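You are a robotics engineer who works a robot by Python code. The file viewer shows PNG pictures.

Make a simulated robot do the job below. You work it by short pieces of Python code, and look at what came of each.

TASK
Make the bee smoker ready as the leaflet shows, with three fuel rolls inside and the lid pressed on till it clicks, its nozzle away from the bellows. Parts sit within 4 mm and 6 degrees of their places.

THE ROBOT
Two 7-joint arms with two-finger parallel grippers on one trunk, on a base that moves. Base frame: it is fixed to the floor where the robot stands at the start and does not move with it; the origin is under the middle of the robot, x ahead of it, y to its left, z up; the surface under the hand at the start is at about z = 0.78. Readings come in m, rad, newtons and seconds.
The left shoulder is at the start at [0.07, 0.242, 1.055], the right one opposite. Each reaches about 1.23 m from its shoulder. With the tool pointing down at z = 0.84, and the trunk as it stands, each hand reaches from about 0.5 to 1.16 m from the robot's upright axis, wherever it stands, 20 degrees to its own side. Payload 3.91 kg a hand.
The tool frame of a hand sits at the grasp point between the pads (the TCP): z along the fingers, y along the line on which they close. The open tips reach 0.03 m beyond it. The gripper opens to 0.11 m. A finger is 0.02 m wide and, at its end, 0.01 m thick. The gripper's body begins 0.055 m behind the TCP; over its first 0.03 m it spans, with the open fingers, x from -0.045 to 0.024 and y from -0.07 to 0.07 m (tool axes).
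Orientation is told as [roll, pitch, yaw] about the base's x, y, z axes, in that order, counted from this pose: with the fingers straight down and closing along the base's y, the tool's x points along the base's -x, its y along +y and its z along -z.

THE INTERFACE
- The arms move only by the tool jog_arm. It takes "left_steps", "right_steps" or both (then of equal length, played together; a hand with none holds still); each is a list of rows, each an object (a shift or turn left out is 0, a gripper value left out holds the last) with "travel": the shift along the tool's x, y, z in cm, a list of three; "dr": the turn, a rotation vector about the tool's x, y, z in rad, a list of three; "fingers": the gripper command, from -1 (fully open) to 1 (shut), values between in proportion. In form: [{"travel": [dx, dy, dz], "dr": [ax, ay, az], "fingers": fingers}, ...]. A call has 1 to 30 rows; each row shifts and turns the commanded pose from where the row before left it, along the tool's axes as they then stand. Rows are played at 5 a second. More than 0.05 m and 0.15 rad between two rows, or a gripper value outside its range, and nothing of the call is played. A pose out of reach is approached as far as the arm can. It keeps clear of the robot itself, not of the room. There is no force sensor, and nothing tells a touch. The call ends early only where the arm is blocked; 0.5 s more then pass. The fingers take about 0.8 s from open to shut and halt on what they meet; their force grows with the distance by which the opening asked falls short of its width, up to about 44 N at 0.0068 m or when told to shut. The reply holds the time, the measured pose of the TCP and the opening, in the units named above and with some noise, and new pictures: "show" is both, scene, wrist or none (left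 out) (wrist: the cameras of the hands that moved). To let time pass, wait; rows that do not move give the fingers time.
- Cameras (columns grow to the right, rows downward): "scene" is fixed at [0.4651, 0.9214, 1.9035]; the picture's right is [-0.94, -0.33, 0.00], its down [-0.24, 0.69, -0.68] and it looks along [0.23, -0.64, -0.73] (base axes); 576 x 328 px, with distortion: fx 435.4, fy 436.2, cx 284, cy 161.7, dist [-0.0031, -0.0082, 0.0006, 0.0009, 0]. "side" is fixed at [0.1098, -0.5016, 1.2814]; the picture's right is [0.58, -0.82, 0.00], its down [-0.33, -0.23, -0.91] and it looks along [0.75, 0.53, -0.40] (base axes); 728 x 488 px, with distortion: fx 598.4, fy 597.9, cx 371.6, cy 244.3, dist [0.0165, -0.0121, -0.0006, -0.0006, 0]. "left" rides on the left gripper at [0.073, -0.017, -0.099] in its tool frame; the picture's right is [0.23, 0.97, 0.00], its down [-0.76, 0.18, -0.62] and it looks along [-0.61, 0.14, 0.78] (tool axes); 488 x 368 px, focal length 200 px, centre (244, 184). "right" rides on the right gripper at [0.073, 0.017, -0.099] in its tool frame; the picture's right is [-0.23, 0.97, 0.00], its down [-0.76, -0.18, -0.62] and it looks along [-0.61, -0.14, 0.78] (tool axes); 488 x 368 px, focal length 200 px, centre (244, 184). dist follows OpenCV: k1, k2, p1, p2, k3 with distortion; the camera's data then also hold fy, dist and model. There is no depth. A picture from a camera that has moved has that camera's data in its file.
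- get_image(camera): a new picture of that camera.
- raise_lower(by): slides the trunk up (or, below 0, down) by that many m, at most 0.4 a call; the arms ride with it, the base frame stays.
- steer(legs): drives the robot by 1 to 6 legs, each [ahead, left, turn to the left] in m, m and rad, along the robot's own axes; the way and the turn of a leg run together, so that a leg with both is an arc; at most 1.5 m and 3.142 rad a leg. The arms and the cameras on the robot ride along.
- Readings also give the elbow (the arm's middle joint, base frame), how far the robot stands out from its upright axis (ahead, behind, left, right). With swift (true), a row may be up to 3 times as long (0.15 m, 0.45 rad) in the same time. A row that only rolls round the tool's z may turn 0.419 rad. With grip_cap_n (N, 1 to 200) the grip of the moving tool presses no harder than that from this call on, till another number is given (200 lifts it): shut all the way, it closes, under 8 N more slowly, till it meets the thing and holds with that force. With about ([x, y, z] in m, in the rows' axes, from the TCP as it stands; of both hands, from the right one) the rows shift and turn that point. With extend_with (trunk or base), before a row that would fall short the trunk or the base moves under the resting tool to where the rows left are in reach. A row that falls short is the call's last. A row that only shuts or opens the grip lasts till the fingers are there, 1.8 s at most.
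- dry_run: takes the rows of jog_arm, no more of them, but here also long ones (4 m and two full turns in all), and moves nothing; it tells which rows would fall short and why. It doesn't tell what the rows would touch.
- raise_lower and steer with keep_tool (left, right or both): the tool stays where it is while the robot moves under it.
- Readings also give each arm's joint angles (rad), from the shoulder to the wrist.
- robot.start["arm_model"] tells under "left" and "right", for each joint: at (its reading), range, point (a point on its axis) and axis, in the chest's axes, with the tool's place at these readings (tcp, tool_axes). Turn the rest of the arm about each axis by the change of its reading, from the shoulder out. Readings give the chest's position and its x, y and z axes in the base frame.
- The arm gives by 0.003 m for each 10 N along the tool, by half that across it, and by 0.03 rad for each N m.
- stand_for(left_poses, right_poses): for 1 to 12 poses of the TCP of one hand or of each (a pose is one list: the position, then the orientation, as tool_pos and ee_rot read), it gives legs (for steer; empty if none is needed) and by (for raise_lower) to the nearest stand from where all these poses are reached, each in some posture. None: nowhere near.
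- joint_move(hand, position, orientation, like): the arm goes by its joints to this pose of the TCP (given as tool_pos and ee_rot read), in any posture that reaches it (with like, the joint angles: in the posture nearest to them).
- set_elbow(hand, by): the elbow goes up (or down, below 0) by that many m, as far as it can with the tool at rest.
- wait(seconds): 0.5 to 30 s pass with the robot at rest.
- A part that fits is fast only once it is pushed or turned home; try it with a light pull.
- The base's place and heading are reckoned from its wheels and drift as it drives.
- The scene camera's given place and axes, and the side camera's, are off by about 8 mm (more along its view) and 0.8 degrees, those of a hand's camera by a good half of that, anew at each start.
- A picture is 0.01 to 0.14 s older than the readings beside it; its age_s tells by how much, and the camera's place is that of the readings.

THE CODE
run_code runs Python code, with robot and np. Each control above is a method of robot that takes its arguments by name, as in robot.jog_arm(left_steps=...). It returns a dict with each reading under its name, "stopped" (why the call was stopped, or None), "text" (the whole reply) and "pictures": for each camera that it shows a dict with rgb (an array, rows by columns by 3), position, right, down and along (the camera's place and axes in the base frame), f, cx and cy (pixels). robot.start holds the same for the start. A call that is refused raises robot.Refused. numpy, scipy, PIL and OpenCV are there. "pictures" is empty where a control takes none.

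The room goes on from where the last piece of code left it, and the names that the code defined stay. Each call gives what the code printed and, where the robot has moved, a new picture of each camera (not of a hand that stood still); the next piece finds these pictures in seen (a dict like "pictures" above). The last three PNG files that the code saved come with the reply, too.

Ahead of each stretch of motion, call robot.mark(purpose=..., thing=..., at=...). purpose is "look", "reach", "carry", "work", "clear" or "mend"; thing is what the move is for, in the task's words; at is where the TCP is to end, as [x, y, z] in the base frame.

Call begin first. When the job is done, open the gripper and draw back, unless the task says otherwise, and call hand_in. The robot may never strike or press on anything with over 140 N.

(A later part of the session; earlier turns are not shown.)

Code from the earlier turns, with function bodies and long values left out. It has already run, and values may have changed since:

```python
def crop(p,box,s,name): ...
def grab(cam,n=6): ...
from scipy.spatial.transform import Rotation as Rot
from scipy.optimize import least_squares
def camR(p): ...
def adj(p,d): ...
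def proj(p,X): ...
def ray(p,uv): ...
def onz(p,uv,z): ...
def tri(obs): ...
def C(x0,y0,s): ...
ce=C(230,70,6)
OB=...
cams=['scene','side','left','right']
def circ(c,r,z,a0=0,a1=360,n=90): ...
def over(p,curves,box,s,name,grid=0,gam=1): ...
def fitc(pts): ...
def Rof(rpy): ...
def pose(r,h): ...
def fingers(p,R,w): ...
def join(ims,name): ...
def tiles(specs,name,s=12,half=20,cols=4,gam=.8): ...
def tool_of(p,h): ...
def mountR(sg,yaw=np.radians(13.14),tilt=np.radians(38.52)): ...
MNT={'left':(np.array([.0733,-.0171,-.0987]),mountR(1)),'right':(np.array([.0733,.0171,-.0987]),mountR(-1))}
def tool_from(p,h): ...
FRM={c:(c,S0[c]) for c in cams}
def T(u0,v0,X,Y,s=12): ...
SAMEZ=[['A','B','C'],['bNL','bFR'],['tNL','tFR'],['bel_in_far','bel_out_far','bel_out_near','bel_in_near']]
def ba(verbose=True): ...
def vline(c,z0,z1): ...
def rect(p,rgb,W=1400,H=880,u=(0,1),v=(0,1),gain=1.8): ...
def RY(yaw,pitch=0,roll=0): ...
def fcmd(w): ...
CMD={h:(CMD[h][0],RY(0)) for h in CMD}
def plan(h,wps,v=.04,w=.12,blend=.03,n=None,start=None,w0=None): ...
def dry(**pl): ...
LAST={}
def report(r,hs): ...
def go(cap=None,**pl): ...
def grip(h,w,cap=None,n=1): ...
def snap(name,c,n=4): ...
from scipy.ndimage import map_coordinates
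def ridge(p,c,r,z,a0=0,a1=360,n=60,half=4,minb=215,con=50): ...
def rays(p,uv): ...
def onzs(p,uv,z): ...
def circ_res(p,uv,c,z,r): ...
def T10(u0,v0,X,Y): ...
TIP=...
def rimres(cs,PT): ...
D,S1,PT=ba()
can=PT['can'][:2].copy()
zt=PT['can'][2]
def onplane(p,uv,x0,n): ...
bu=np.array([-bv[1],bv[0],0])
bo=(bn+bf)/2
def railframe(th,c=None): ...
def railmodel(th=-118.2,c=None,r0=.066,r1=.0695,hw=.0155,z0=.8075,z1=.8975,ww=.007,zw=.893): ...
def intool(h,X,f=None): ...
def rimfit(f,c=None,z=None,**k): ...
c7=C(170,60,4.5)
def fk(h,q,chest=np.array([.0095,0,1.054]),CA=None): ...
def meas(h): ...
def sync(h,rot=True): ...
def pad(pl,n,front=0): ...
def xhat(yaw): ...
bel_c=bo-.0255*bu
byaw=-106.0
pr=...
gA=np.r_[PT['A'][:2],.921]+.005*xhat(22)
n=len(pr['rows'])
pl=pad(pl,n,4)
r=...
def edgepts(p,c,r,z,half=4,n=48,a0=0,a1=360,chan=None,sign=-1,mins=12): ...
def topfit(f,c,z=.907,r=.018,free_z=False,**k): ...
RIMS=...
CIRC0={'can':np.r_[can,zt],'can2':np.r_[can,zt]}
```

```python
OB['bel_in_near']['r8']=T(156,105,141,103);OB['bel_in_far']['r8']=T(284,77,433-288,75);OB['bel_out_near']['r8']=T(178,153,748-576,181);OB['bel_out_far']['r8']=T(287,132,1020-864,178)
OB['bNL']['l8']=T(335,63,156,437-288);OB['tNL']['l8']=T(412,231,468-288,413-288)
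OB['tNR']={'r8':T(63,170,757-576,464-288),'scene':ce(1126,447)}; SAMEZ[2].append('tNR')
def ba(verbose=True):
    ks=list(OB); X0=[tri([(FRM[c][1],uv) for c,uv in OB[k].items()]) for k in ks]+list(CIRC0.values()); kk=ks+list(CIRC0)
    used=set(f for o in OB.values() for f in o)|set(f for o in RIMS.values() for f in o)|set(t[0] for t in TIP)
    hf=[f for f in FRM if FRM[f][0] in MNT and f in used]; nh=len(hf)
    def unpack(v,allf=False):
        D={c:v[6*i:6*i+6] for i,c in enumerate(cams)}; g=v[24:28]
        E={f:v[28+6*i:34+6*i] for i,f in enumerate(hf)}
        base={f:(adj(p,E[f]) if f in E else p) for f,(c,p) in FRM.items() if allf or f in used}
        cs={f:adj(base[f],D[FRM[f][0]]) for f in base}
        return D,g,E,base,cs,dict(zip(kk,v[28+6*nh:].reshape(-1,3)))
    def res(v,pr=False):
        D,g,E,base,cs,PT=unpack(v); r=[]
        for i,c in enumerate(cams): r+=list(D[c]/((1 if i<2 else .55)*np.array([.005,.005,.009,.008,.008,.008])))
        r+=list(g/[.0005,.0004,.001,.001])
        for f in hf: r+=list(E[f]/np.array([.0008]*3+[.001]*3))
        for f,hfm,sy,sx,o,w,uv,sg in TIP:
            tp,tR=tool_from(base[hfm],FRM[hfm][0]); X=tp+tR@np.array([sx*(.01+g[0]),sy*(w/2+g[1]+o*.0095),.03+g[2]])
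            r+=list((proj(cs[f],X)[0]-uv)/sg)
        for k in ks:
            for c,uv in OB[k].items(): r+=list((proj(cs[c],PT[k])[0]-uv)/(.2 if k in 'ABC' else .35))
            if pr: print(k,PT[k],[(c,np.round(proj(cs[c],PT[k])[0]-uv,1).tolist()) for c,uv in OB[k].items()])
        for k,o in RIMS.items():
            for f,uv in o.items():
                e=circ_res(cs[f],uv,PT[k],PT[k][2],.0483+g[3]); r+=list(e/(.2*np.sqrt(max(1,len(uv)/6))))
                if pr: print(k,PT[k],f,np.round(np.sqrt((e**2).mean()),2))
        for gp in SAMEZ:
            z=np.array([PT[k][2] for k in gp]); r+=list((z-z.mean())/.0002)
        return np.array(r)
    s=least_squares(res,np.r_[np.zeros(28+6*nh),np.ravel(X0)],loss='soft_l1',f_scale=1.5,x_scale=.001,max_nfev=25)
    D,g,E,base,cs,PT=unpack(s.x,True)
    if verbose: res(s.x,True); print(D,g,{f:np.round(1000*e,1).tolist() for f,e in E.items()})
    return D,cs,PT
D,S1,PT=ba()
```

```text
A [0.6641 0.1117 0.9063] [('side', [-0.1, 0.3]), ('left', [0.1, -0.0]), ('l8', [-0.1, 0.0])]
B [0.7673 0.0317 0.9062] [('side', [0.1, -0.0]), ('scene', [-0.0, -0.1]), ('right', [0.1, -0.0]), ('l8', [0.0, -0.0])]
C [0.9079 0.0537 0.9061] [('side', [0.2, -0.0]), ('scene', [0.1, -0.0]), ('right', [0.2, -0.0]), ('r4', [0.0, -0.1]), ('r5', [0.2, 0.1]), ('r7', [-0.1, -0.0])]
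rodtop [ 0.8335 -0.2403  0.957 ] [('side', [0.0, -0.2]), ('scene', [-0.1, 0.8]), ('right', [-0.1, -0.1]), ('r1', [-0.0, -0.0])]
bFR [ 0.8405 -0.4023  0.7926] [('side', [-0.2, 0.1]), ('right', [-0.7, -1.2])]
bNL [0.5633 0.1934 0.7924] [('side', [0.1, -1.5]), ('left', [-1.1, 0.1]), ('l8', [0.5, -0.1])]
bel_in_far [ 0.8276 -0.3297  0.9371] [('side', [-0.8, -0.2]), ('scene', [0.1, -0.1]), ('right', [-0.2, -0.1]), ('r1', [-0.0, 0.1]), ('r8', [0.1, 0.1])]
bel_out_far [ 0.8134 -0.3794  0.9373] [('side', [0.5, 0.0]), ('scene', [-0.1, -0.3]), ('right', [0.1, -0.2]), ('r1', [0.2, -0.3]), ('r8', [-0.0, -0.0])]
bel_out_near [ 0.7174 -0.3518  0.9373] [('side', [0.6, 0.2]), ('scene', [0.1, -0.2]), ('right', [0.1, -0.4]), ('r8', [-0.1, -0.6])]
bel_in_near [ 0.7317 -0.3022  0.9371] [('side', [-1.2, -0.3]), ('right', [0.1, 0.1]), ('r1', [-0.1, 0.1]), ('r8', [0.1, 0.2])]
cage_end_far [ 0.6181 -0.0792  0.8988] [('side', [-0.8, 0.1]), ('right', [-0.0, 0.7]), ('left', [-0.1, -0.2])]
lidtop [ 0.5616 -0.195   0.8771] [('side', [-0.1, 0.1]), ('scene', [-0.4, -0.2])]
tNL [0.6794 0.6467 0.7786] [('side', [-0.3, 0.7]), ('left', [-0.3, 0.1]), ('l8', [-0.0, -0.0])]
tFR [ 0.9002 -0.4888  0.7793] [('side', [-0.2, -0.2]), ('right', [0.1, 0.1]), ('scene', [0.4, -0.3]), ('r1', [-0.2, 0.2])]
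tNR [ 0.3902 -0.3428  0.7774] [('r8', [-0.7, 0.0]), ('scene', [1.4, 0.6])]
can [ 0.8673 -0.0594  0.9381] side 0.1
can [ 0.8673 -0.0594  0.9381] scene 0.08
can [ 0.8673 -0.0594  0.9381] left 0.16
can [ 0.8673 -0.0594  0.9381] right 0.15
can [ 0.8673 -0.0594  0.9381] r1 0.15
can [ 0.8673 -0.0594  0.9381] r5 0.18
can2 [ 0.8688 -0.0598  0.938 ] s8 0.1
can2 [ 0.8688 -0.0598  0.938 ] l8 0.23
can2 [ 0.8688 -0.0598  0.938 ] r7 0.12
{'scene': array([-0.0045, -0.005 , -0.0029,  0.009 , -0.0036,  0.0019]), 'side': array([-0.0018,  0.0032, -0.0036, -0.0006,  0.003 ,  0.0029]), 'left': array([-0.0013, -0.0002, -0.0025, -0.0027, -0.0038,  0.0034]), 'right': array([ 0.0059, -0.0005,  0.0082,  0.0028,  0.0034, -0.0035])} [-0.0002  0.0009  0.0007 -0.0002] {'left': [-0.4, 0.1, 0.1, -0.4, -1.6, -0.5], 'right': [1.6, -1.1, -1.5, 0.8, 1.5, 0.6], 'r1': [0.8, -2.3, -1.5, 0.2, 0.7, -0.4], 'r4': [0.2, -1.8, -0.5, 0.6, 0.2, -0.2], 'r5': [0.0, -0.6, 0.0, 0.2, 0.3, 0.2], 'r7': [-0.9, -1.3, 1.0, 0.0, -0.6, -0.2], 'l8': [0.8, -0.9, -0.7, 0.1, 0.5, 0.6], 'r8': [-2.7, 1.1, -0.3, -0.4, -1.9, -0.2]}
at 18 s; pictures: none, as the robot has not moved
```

```python
import inspect,time
_ls=least_squares
def least_squares(fun,x0,**k):
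    if len(x0)>40:
        s=_ls(fun,x0,method='lm',x_scale=.001); print('lin cost',s.cost,s.nfev); k['max_nfev']=8; s=_ls(fun,s.x,**k); print('cost',s.cost); return s
    return _ls(fun,x0,**k)
t0=time.time(); D,S1,PT=ba(); print(time.time()-t0)
```

```text
lin cost 59.514287433119264 5
cost 51.4251346315538
A [0.6655 0.1119 0.9065] [('side', [-0.0, 0.1]), ('left', [-0.1, -0.0]), ('l8', [-0.0, 0.1])]
B [0.769  0.0316 0.9064] [('side', [0.1, -0.0]), ('scene', [-0.0, -0.0]), ('right', [0.1, 0.0]), ('l8', [-0.0, -0.0])]
C [0.9098 0.0542 0.9065] [('side', [-0.0, 0.0]), ('scene', [0.0, 0.0]), ('right', [0.1, -0.1]), ('r4', [0.0, -0.0]), ('r5', [0.1, 0.1]), ('r7', [-0.1, 0.0])]
rodtop [ 0.836  -0.2412  0.9575] [('side', [0.0, -0.3]), ('scene', [-0.0, 0.8]), ('right', [-0.2, -0.1]), ('r1', [0.0, -0.0])]
bFR [ 0.851  -0.4031  0.7877] [('side', [-0.0, 0.0]), ('right', [0.0, 0.0])]
bNL [0.5651 0.1958 0.7877] [('side', [0.0, 0.0]), ('left', [-0.1, 0.1]), ('l8', [0.1, -0.0])]
bel_in_far [ 0.8306 -0.3308  0.9371] [('side', [-0.9, -0.1]), ('scene', [0.1, 0.1]), ('right', [-0.3, -0.1]), ('r1', [0.0, 0.0]), ('r8', [0.2, 0.1])]
bel_out_far [ 0.8166 -0.3806  0.9373] [('side', [0.3, 0.0]), ('scene', [-0.1, -0.2]), ('right', [0.1, -0.2]), ('r1', [0.2, -0.3]), ('r8', [0.1, -0.0])]
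bel_out_near [ 0.7204 -0.3533  0.9372] [('side', [0.8, 0.1]), ('scene', [0.1, -0.1]), ('right', [0.0, -0.2]), ('r8', [-0.2, -0.5])]
bel_in_near [ 0.7346 -0.3037  0.937 ] [('side', [-1.0, -0.3]), ('right', [-0.0, 0.2]), ('r1', [-0.1, 0.2]), ('r8', [-0.1, 0.3])]
cage_end_far [ 0.6197 -0.0798  0.8981] [('side', [-0.6, 0.3]), ('right', [0.1, 0.6]), ('left', [-0.2, 0.0])]
lidtop [ 0.5626 -0.1965  0.8771] [('side', [-0.0, 0.0]), ('scene', [-0.0, -0.0])]
tNL [0.6822 0.6511 0.7779] [('side', [-0.0, 0.1]), ('left', [0.0, 0.2]), ('l8', [0.0, -0.1])]
tFR [ 0.9053 -0.4907  0.7779] [('side', [-0.2, 0.1]), ('right', [-0.1, 0.1]), ('scene', [0.1, 0.0]), ('r1', [-0.2, 0.3])]
tNR [ 0.3977 -0.3469  0.7779] [('r8', [0.0, -0.1]), ('scene', [0.1, -0.0])]
can [ 0.8694 -0.0596  0.9388] side 0.09
can [ 0.8694 -0.0596  0.9388] scene 0.08
can [ 0.8694 -0.0596  0.9388] left 0.13
can [ 0.8694 -0.0596  0.9388] right 0.14
can [ 0.8694 -0.0596  0.9388] r1 0.13
can [ 0.8694 -0.0596  0.9388] r5 0.17
can2 [ 0.8705 -0.0604  0.9387] s8 0.09
can2 [ 0.8705 -0.0604  0.9387] l8 0.18
can2 [ 0.8705 -0.0604  0.9387] r7 0.13
{'scene': array([-0.0041, -0.0033, -0.0041,  0.0108, -0.0051, -0.0008]), 'side': array([ 0.    ,  0.004 , -0.006 ,  0.0011,  0.0024,  0.001 ]), 'left': array([-0.0011, -0.0005, -0.003 , -0.0081, -0.0048,  0.0037]), 'right': array([ 0.0052, -0.0003,  0.008 ,  0.0005,  0.0083, -0.005 ])} [-0.0002  0.0007 -0.0001  0.    ] {'left': [-0.4, 0.3, 0.1, -0.4, -0.2, -0.5], 'right': [0.5, 0.1, -0.4, 0.1, 0.3, 0.2], 'r1': [0.5, -0.6, -0.1, -0.1, 0.5, -0.6], 'r4': [0.2, -0.6, -0.3, 0.3, 0.1, -0.1], 'r5': [0.1, 0.8, -0.0, -0.2, 0.2, 0.2], 'r7': [-1.0, 0.0, 1.1, -0.2, -0.8, -0.0], 'l8': [0.2, -0.4, 0.0, 0.2, 0.1, 0.2], 'r8': [0.2, 0.3, -0.2, 0.1, 0.0, 0.2]}
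15.149433612823486
at 18 s; pictures: none, as the robot has not moved
```

```python
def toolc(f):
    h=FRM[f][0]; p=S1[f]; d=D[h]; R=camR(p)@Rot.from_rotvec(d[3:]).as_matrix().T; pos=p['position']-R@d[:3]
    Rt=R@MNT[h][1].T; return pos-Rt@MNT[h][0],Rt
can=PT['can2'][:2].copy(); zt=PT['can2'][2]; zb=PT['bNL'][2]; zr=.9065
print(toolc('l8'),meas('left'))
CMD['left']=toolc('l8')
gA=np.r_[PT['A'][:2],.9215]+.0045*xhat(22)
pl=plan('left',[(gA+[0,0,.025],RY(22),.058),(gA,RY(22),.05)],v=.018,blend=.01)
r=go(left=pl); p=snap('l9','left'); c=topfit('l9',PT['A'],zr,mins=20); tp,tR=toolc('l9'); print(c,(np.r_[c[0],zr]-tp)@tR)
over(p,[circ(c[0],c[1],zr)]+fingers(tp,tR,.051),(160,70,340,240),5,'a.png')
```

```text
(array([0.6586, 0.1068, 0.963 ]), array([[-0.9281, -0.3724, -0.0011],
       [-0.3724,  0.9281,  0.0006],
       [ 0.0008,  0.0009, -1.    ]])) (array([0.6597, 0.1068, 0.9625]), array([[-0.9284, -0.3717, -0.0014],
       [-0.3717,  0.9284,  0.0015],
       [ 0.0008,  0.0019, -1.    ]]))
t 20.0 stopped None chest [0.0101, -0.0012, 1.0576]
left pos [0.6634 0.1107 0.9208] err mm [ 2.1  0.5 -0.7] rot err deg [-0.17 -0.19  0.29] w 0.05 q [1.59, 0.75, -1.475, 2.063, -1.515, 1.655, -1.438] elbow [0.4882, 0.5811, 1.071]
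l9 tool from cam [0.6617 0.1112 0.9209] err mm [ 0.4  0.9 -0.6] [-0.24 -0.02  0.15]
(array([0.6652, 0.1124]), np.float64(0.017755960855069274), 48, np.float64(0.13055310518666668)) [-0.0038 -0.0001  0.0144]
at 20 s; pictures: scene, left, side, a.png
```

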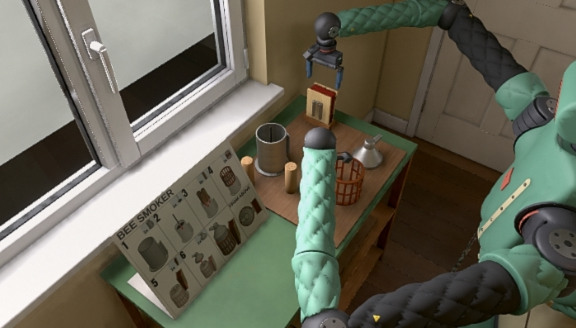

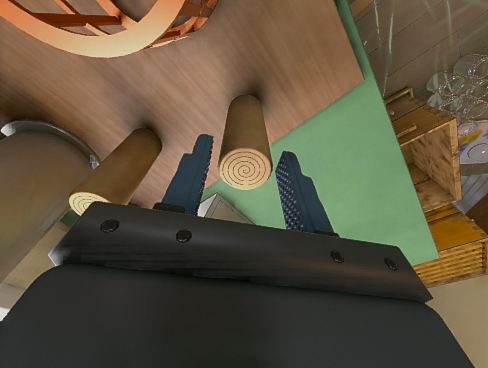

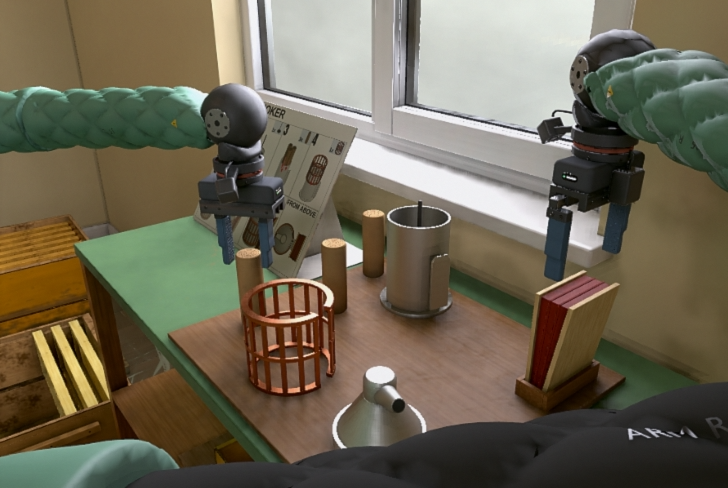

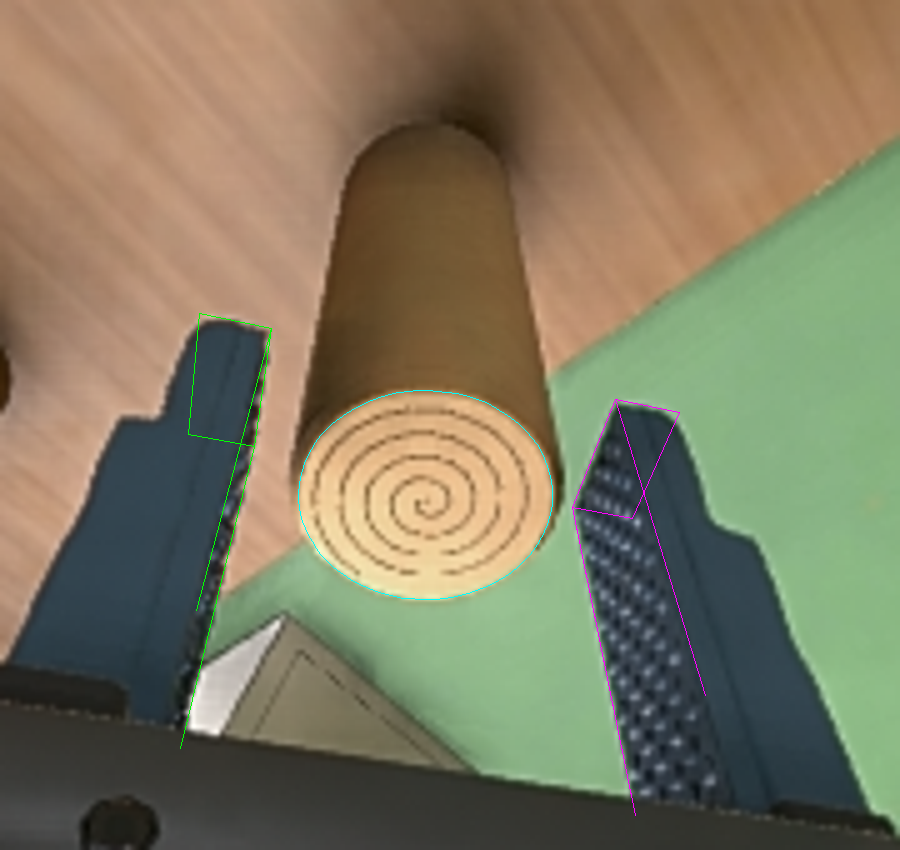

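```python
r=grip('left',0,cap=25); p=snap('l10','left'); c=topfit('l10',PT['A'],zr,mins=20); tp,tR=toolc('l10'); inA=(np.r_[c[0],zr]-tp)@tR; print(c,inA)
s_=snap('s10','side')
rodnow=tri([(S1['s8'],T(382,179,881-576,749-576,8)),(S1['r7'],c7(926-630,604))]); print('rod',rodnow,rodnow[:2]-can)
over(p,[circ(c[0],c[1],zr)]+fingers(tp,tR,.04),(160,70,340,240),5,'a.png')
```

```text
t 21.3 stopped None chest [0.0101, -0.0012, 1.0576]
left pos [0.6624 0.1114 0.921 ] err mm [ 1.1  1.2 -0.5] rot err deg [0.08 0.1  0.17] w 0.0383 q [1.59, 0.749, -1.475, 2.063, -1.513, 1.658, -1.438] elbow [0.4882, 0.5811, 1.071]
l10 tool from cam [0.6615 0.1113 0.9222] err mm [0.2 1.1 0.7] [-0.04  0.21  0.08]
(array([0.6662, 0.1132]), np.float64(0.017920896287071286), 47, np.float64(0.16124059717326714)) [-0.0051  0.      0.0157]
rod [ 0.872  -0.0606  0.9651] [ 0.0014 -0.0003]
at 21 s; pictures: scene, left, side, a.png
```

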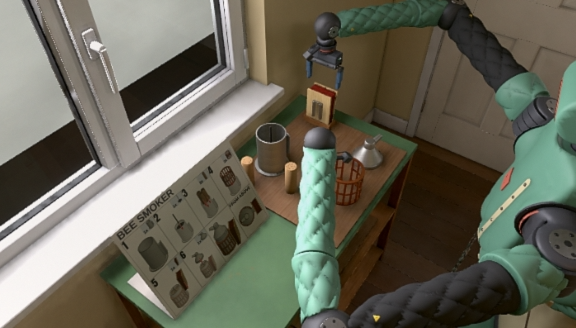

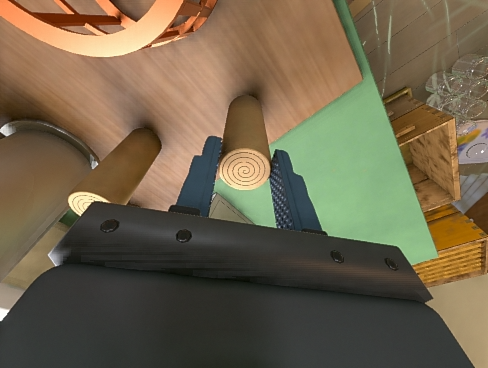

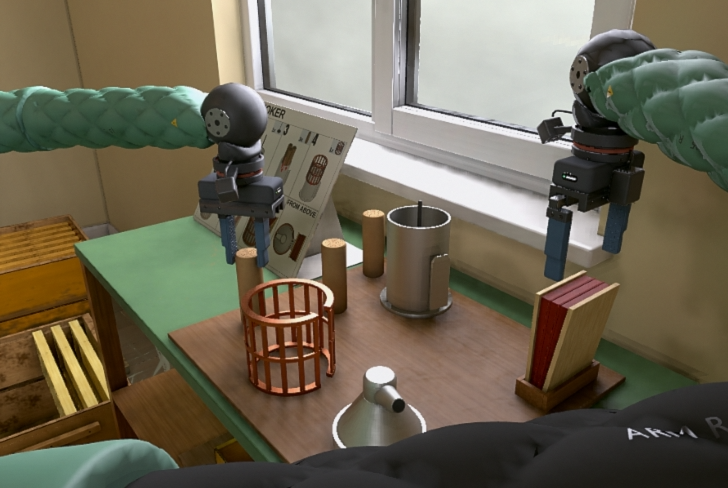

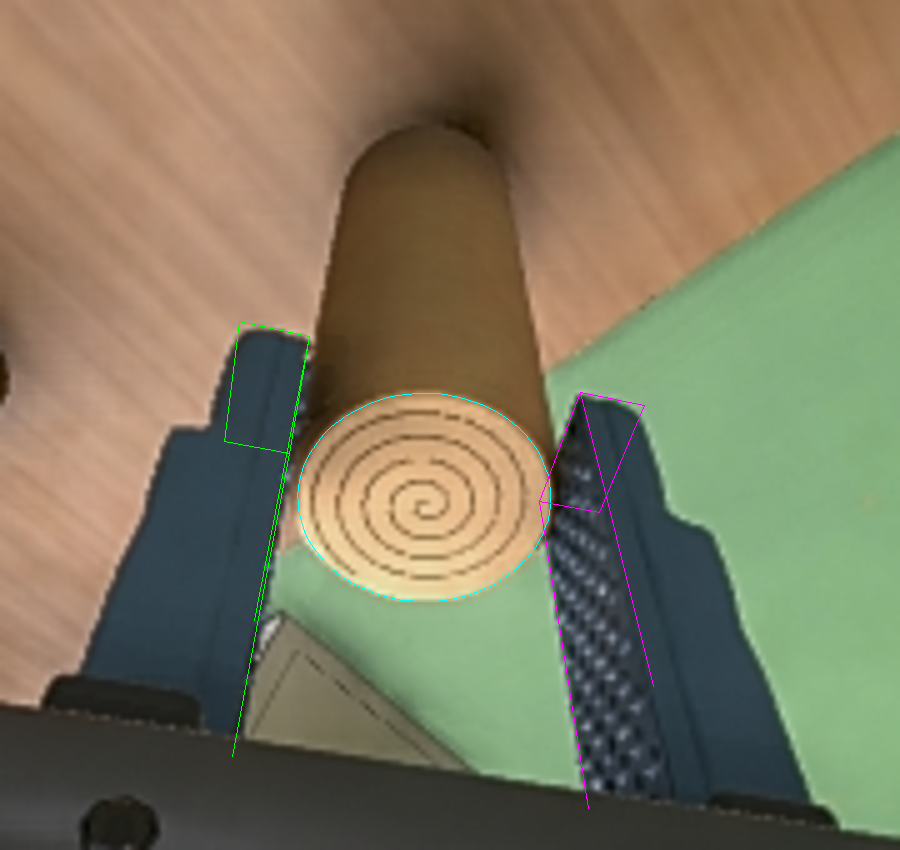

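```python
def slot(ang,rr=.0254): return can+rr*np.array([np.cos(np.radians(ang)),np.sin(np.radians(ang))])
inA=np.array([-.0045,0,.015])
sync('left')
tA=np.r_[slot(32),0]-RY(32)@np.array([inA[0],0,0])
robot.mark(purpose='carry',thing='fuel roll',at=[tA[0],tA[1],.9495])
p0=CMD['left'][0]
pl=plan('left',[(p0+[.003,-.002,.05],RY(22),None,.03),([.725,.07,1.095],RY(26)),([tA[0]-.02,tA[1]+.02,1.115],RY(32)),([tA[0],tA[1],1.104],RY(32),None,.02)],blend=.04)
pl['rows']=[dict(x,fingers=1.) for x in pl['rows']]
r=dry(left=pl)
def rollmodel(f,inh,r=.0195,L=.119):
    tp,tR=toolc(f); a=np.linspace(0,2*np.pi,50); ring=lambda rr,z:tp+(inh+np.c_[rr*np.cos(a),rr*np.sin(a),z+0*a])@tR.T
    return [ring(.018,0),ring(r,L-.006),ring(r-.003,L)],tp+tR@inh,tp+tR@(inh+[0,0,L])
if 'every row' in r['text']:
    r=go(left=pl); p=snap('l11','left'); s_=snap('s11','side'); cr=rimfit('l11',minb=180); rimfit('s11',minb=180)
    M,top,bot=rollmodel('l11',inA); print('top',top,'bot',bot,'rel',bot[:2]-cr[:2],'want',slot(32)-can)
    over(p,M+[circ(cr,.0483,cr[2])],(170,30,330,210),5,'a.png'); over(s_,M,(380,100,470,240),7,'b.png')
```

```text
{'left': (13, np.float64(4.0), np.float64(0.023))} every row is in reach
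t 24.9 stopped None chest [0.0117, -0.0035, 1.0586]
left pos [ 0.8882 -0.0501  1.1047] err mm [-0.1 -0.8  0.7] rot err deg [-0.23 -0.28 -0.2 ] w 0.0383 q [1.822, 0.264, -1.492, 1.246, -1.393, 1.77, -1.576] elbow [0.5814, 0.3495, 1.1916]
l11 tool from cam [ 0.888  -0.0486  1.1049] err mm [-0.3  0.7  0.9] [-0.04 -0.22 -0.12]
l11 rim [ 0.8714 -0.059   0.9395] 42 rms px 0.52
s11 rim [ 0.8702 -0.0604  0.9388] 40 rms px 0.08
top [ 0.8919 -0.0463  1.0899] bot [ 0.8923 -0.0463  0.9709] rel [0.0209 0.0127] want [0.0215 0.0135]
at 25 s; pictures: scene, left, side, a.png, b.png
```

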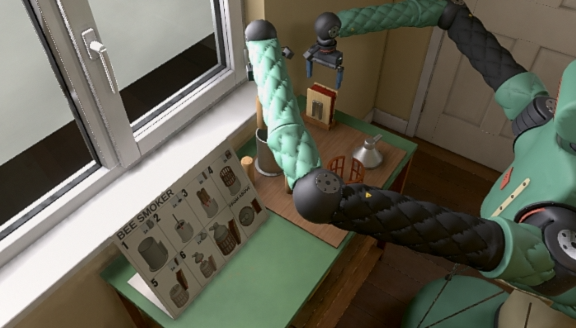

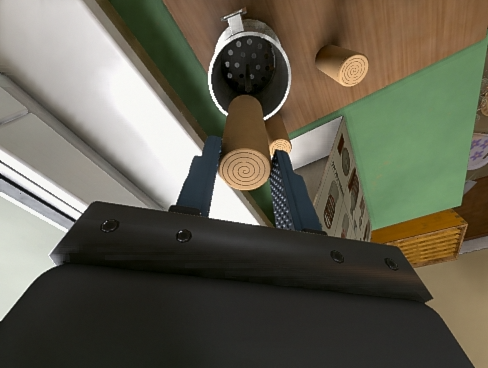

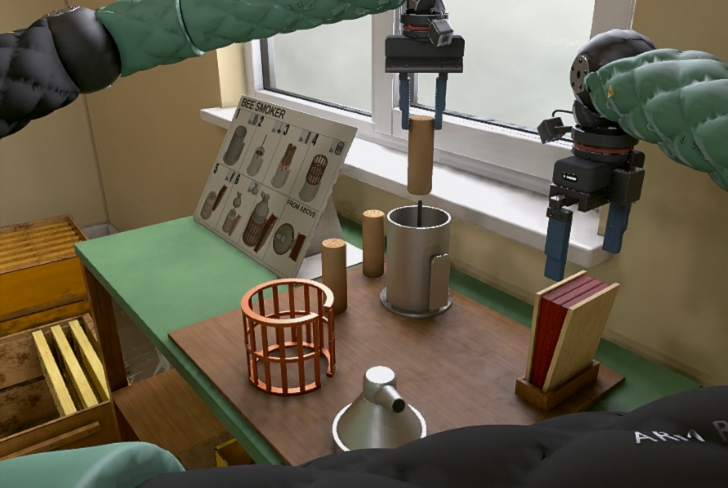

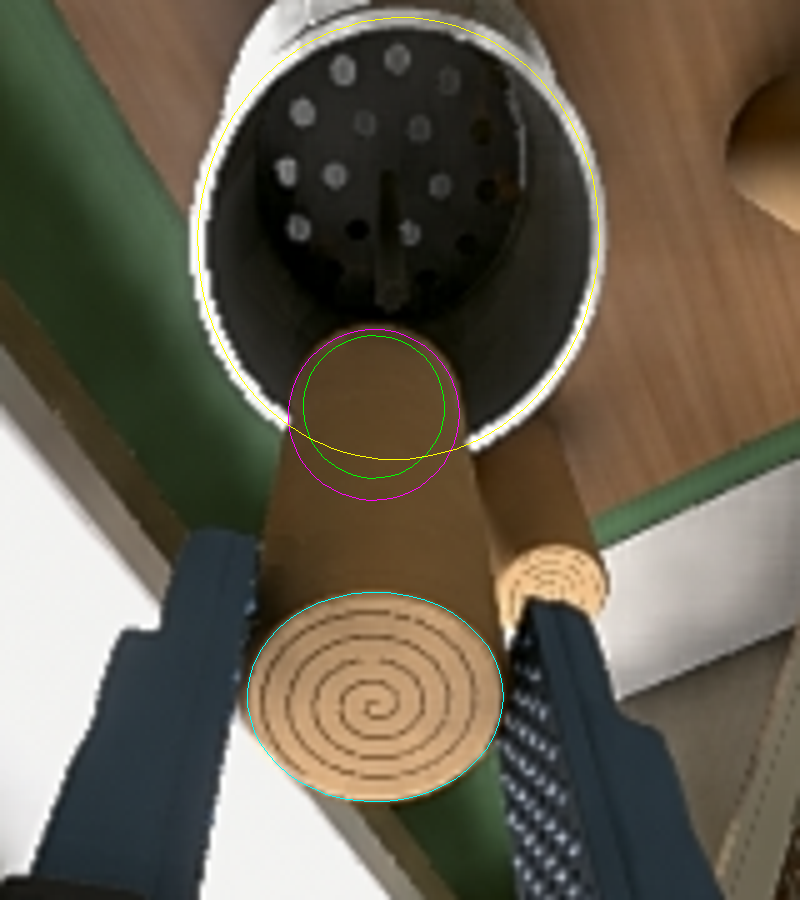

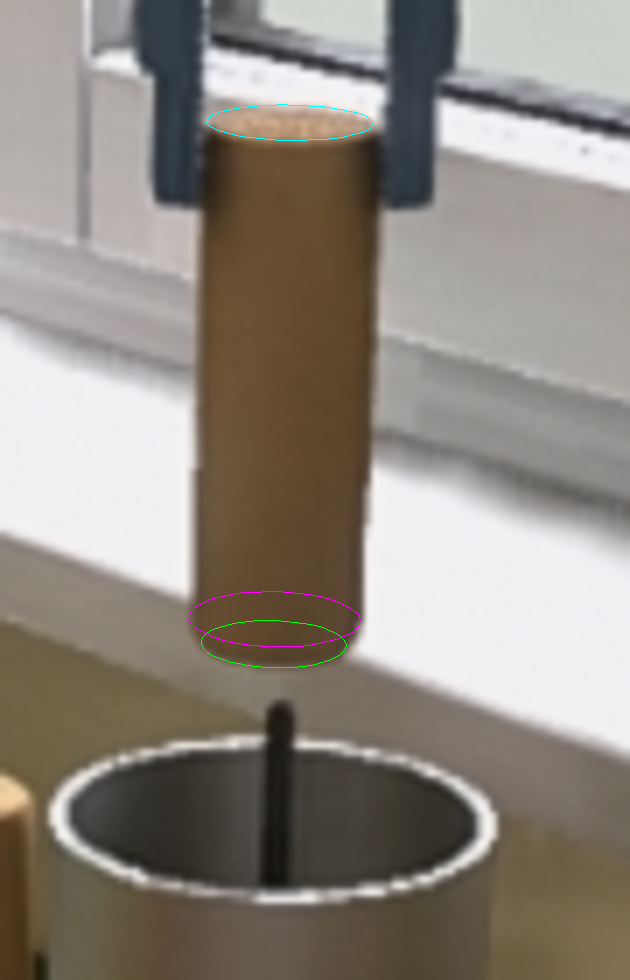

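```python
def hold(pl): pl['rows']=[dict(x,fingers=1.) for x in pl['rows']]; pl['w']=0.; return pl
def rel(h,wps,**k):
    p0=CMD[h][0]; return plan(h,[(p0+np.array(a[0]),)+tuple(a[1:]) for a in wps],**k)
CMD['left']=(toolc('l11')[0]-(cr-np.r_[can,zt]),RY(32))
pl=hold(rel('left',[([.0012,.0011,-.008],None,None,.008),([.0012,.0011,-.055],None,None,.016)],blend=.005))
r=go(left=pl); p=snap('l12','left'); s_=snap('s12','side'); cr=rimfit('l12',minb=180); rimfit('s12',minb=180)
M,top,bot=rollmodel('l12',inA); print('top',top,'bot',bot,'rel',top[:2]-cr[:2],bot[:2]-cr[:2],'want',slot(32)-can)
over(p,M+[circ(cr,.0483,cr[2])],(170,30,330,210),5,'a.png'); over(s_,M,(380,100,470,240),7,'b.png')
```

```text
t 26.5 stopped None chest [0.0117, -0.0033, 1.0586]
left pos [ 0.8892 -0.0479  1.0496] err mm [0.8 1.  0.5] rot err deg [-0.23 -0.28 -0.2 ] w 0.0383 q [1.77, 0.281, -1.511, 1.292, -1.428, 1.719, -1.559] elbow [0.5893, 0.358, 1.1656]
l12 tool from cam [ 0.8884 -0.0486  1.0501] err mm [0.  0.3 1. ] [ 0.01 -0.21 -0.1 ]
l12 rim [ 0.8711 -0.0599  0.9386] 35 rms px 0.41
s12 rim [ 0.8705 -0.0602  0.9387] 33 rms px 0.07
top [ 0.8922 -0.0463  1.0351] bot [ 0.8927 -0.0462  0.9161] rel [0.0212 0.0137] [0.0216 0.0137] want [0.0215 0.0135]
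at 27 s; pictures: scene, left, side, a.png, b.png
```

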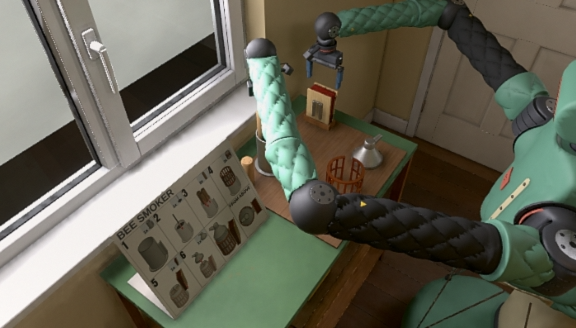

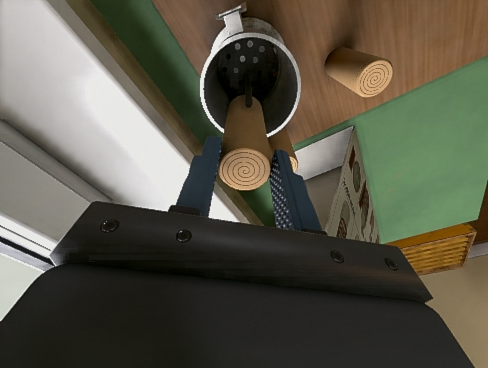

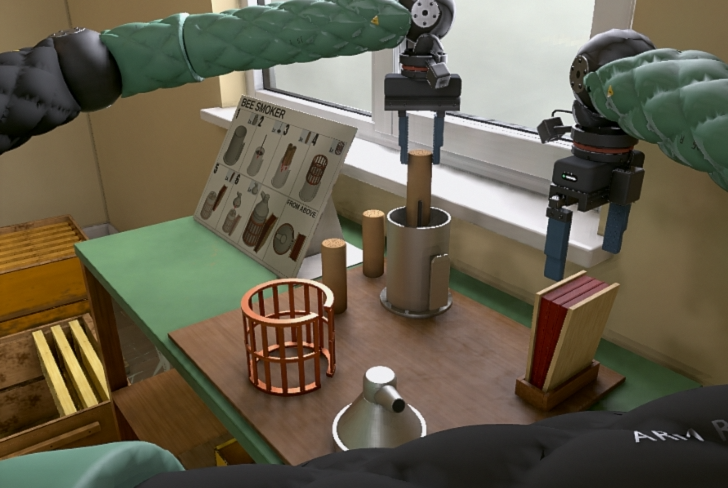

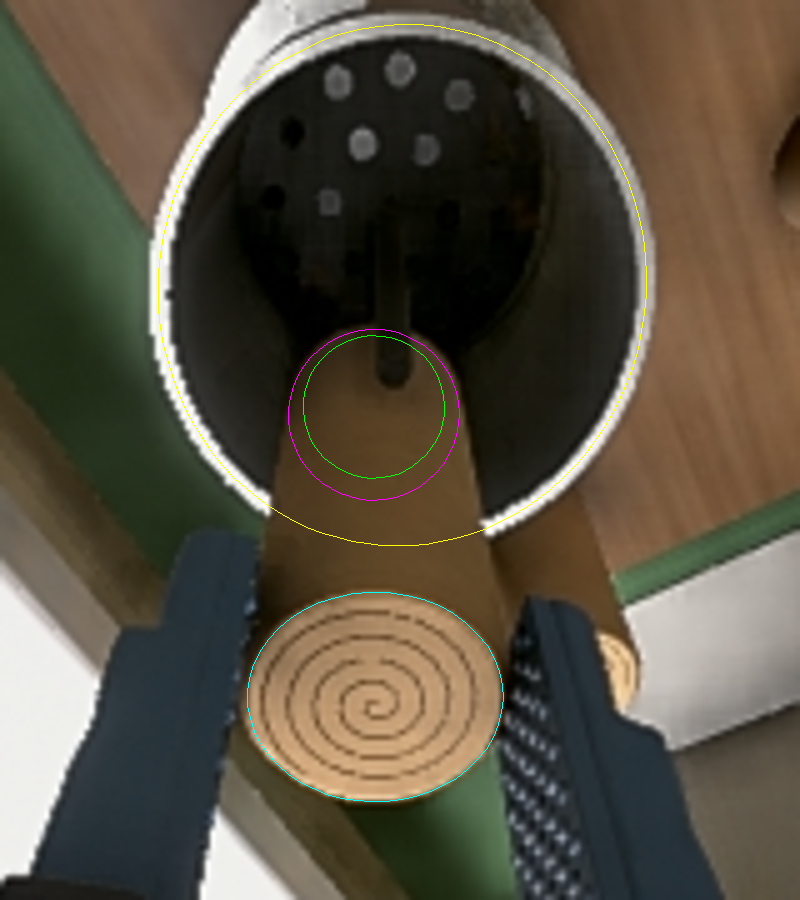

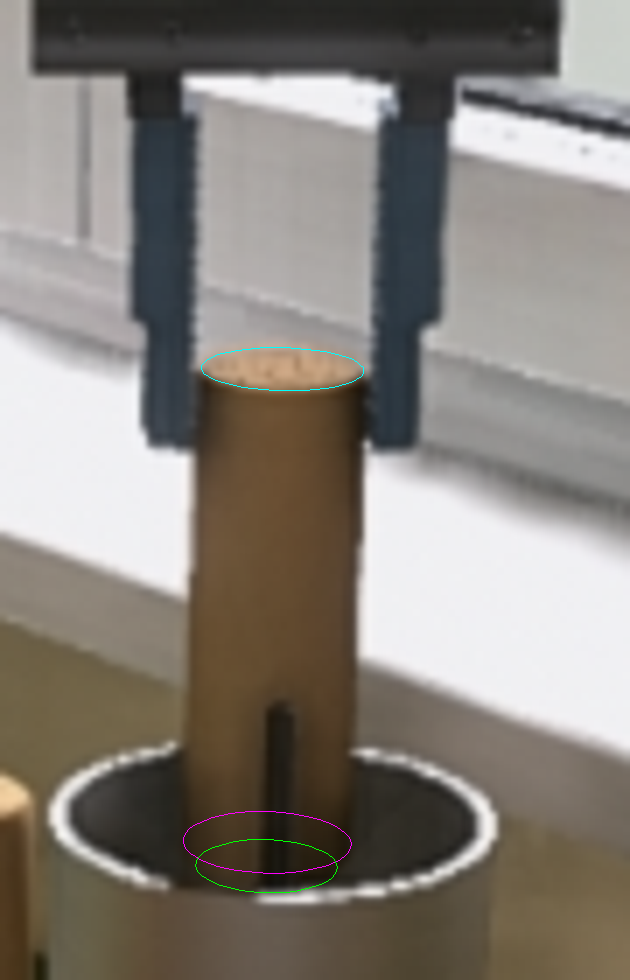

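```python
def truepose(f,cr): 
    tp,tR=toolc(f); return tp-(cr-np.r_[can,zt]),tR
CMD['left']=(truepose('l12',cr)[0],RY(32))
pl=hold(rel('left',[([0,0,.977-CMD['left'][0][2]],None,None,.022)]))
r=go(left=pl); p=snap('l13','left'); s_=snap('s13','side'); cr=rimfit('l13',minb=180); rimfit('s13',minb=180)
M,top,bot=rollmodel('l13',inA); print('top',top,'bot',bot,'rel',top[:2]-cr[:2],bot[:2]-cr[:2],'want',slot(32)-can)
def fingroom(f,cr,w):
    tp,tR=toolc(f); return [round(1000*np.linalg.norm((tp+tR@np.array([sx*.01,sy*(w/2+.0105),.03]))[:2]-cr[:2]),1) for sx in (1,-1) for sy in (1,-1)]
print(fingroom('l13',cr,.043))
over(p,M+[circ(cr,.0483,cr[2])],(170,30,330,210),5,'a.png')
```

```text
t 27.8 stopped None chest [0.0118, -0.0033, 1.0582]
left pos [ 0.8914 -0.048   0.9768] err mm [ 3.6  1.1 -0.2] rot err deg [-0.23 -0.28 -0.2 ] w 0.0383 q [1.707, 0.297, -1.557, 1.328, -1.466, 1.642, -1.548] elbow [0.5917, 0.3651, 1.1316]
l13 tool from cam [ 0.8905 -0.049   0.9768] err mm [ 2.7  0.1 -0.2] [-0.13 -0.19 -0.11]
l13 rim [ 0.8713 -0.0613  0.9387] 25 rms px 0.22
s13 rim [ 0.87   -0.0605  0.9388] 29 rms px 0.07
top [ 0.8944 -0.0466  0.9618] bot [ 0.8948 -0.0469  0.8428] rel [0.0231 0.0147] [0.0235 0.0144] want [0.0215 0.0135]
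[np.float64(34.7), np.float64(34.4), np.float64(46.0), np.float64(45.8)]
at 28 s; pictures: scene, left, side, a.png
```

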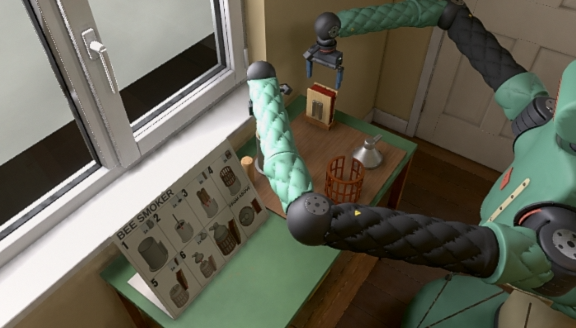

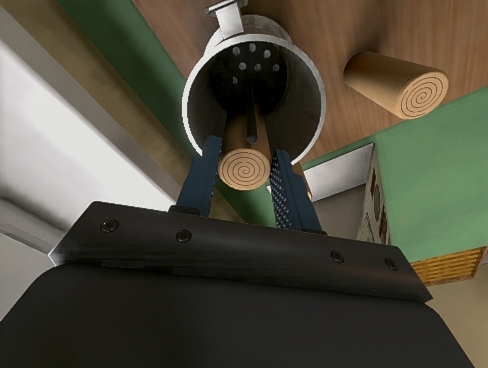

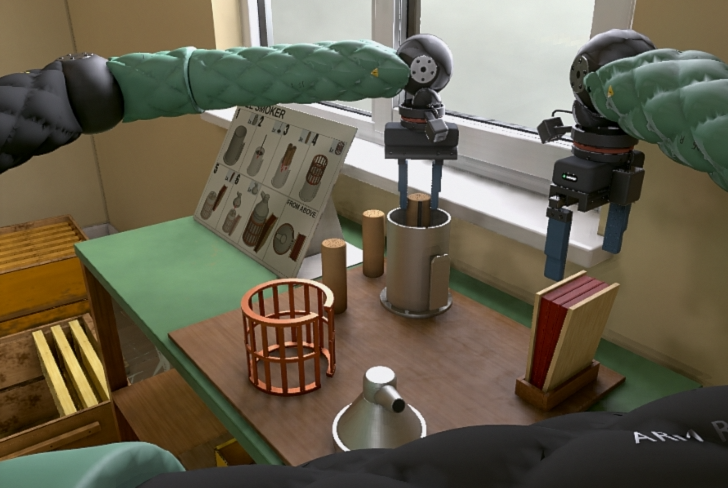

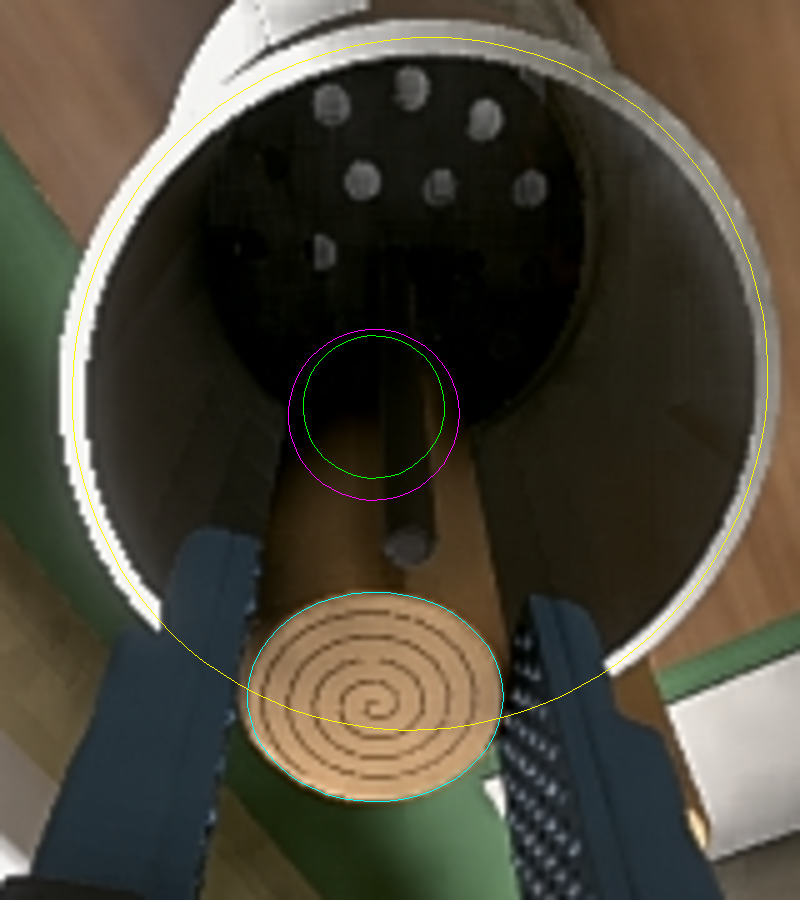

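```python
CMD['left']=(truepose('l13',cr)[0],RY(32))
pl=hold(rel('left',[([-.0022,-.0012,-.005],None,None,.005),([-.0027,-.0013,.951-CMD['left'][0][2]],None,None,.01)],blend=.003))
r=go(left=pl); p=snap('l14','left'); cr=rimfit('l14',minb=150); M,top,bot=rollmodel('l14',inA); print('rel',top[:2]-cr[:2],bot[:2]-cr[:2],truepose('l14',cr)[0],fingroom('l14',cr,.043))
over(p,M+[circ(cr,.0483,cr[2])],(150,30,350,230),4.5,'a.png')
```

```text
t 29.1 stopped None chest [0.0118, -0.0033, 1.0581]
left pos [ 0.8888 -0.05    0.9502] err mm [ 1.7 -0.6 -0.8] rot err deg [-0.23 -0.28 -0.2 ] w 0.0383 q [1.682, 0.3, -1.567, 1.346, -1.484, 1.62, -1.538] elbow [0.5975, 0.3656, 1.1167]
l14 tool from cam [ 0.8878 -0.0482  0.9516] err mm [0.7 1.2 0.6] [-0.07 -0.14 -0.16]
l14 rim [ 0.871  -0.0592  0.9396] 26 rms px 1.19
rel [0.0207 0.0133] [0.021  0.0132] [ 0.8873 -0.0494  0.9507] [np.float64(33.9), np.float64(33.2), np.float64(44.2), np.float64(43.6)]
at 29 s; pictures: scene, left, side, a.png
```

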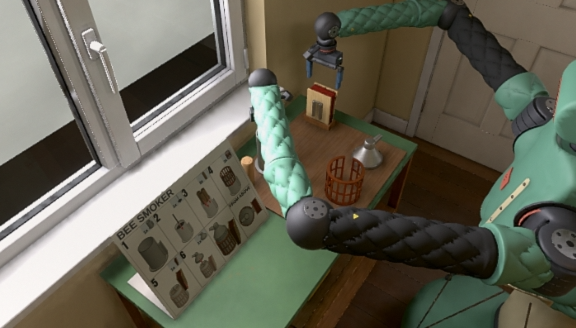

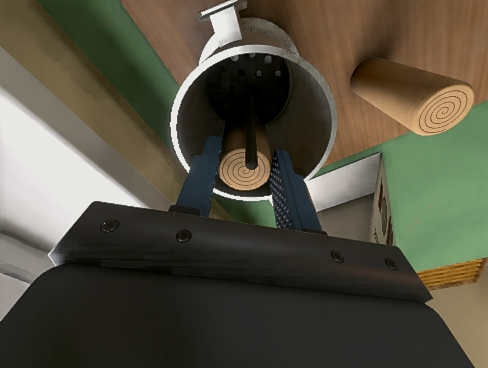

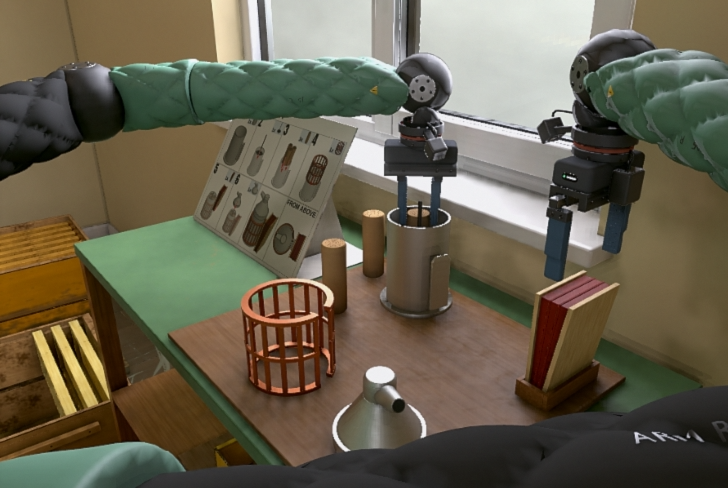

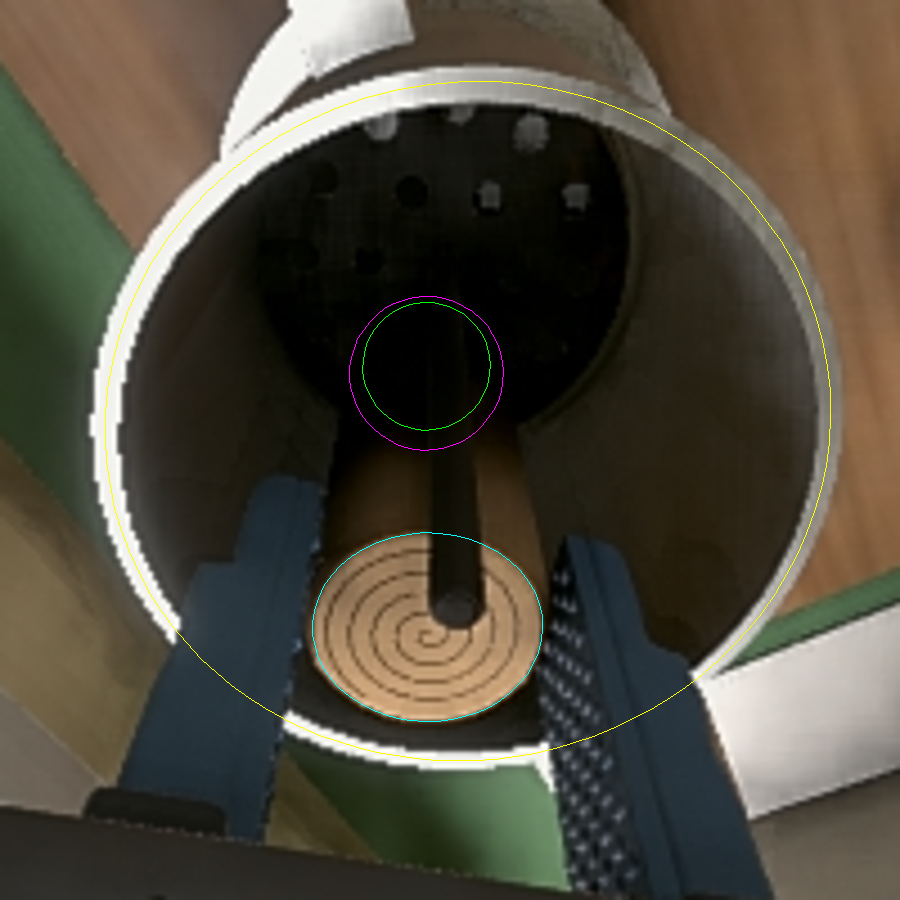

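```python
robot.mark(purpose='clear',thing='fuel roll',at=[.886,-.05,1.0])
r=grip('left',.044); p=snap('l15','left'); 
CMD['left']=(truepose('l14',cr)[0],RY(32)); p0=CMD['left'][0]
gB=np.r_[PT['B'][:2],.9215]-.0045*xhat(82)
robot.mark(purpose='reach',thing='fuel roll',at=gB.tolist())
pl=plan('left',[(p0+[0,0,.03],RY(32),.044,.018),(p0+[-.004,.002,.07],RY(36),.05,.03),(gB+[.01,-.008,.095],RY(76),.06),(gB+[0,0,.04],RY(82),.06,.025)],blend=.025)
r=dry(left=pl)
if 'every row' in r['text']:
    r=go(left=pl); p=snap('l16','left'); s_=snap('s16','side'); c=topfit('l16',PT['B'],zr,mins=20); print(c,PT['B']); rimfit('s16',minb=180)
    print('A in can',topfit('s16',slot(32),.9355,a0=-60,a1=150,mins=20),slot(32))
    join([crop(S1['l15'],(150,30,350,230),3.5,'a.png'),crop(s_,(380,185,460,245),10,'a.png')],'a.png')
```

```text
t 29.7 stopped None chest [0.0117, -0.0033, 1.0582]
left pos [ 0.8896 -0.0492  0.951 ] err mm [2.5 0.2 0. ] rot err deg [ 0.01 -0.13  0.37] w 0.0443 q [1.684, 0.298, -1.567, 1.342, -1.484, 1.621, -1.532] elbow [0.5924, 0.3657, 1.117]
l15 tool from cam [ 0.8885 -0.0487  0.9511] err mm [1.4 0.7 0.1] [-0.12 -0.24  0.38]
{'left': (13, np.float64(2.3), np.float64(0.116))} every row is in reach
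t 32.7 stopped None chest [0.0118, -0.0026, 1.0591]
left pos [0.7674 0.0368 0.9591] err mm [-2.2  0.8 -2.4] rot err deg [ 0.08 -0.24  0.22] w 0.0603 q [1.735, 0.548, -1.595, 1.758, -1.436, 1.599, -0.496] elbow [0.5469, 0.4901, 1.1374]
l16 tool from cam [0.7679 0.0364 0.9605] err mm [-1.7  0.4 -1. ] [ 0.06 -0.21  0.23]
(array([0.7697, 0.0317]), np.float64(0.017916226586589503), 46, np.float64(0.1731865016623517)) [0.769  0.0316 0.9064]
s16 rim [ 0.8705 -0.0602  0.9387] 40 rms px 0.08
A in can (array([ 0.8879, -0.0492]), np.float64(0.017704036901683717), 45, np.float64(0.08343039254979494)) [ 0.8921 -0.0469]
at 33 s; pictures: scene, left, side, a.png
```

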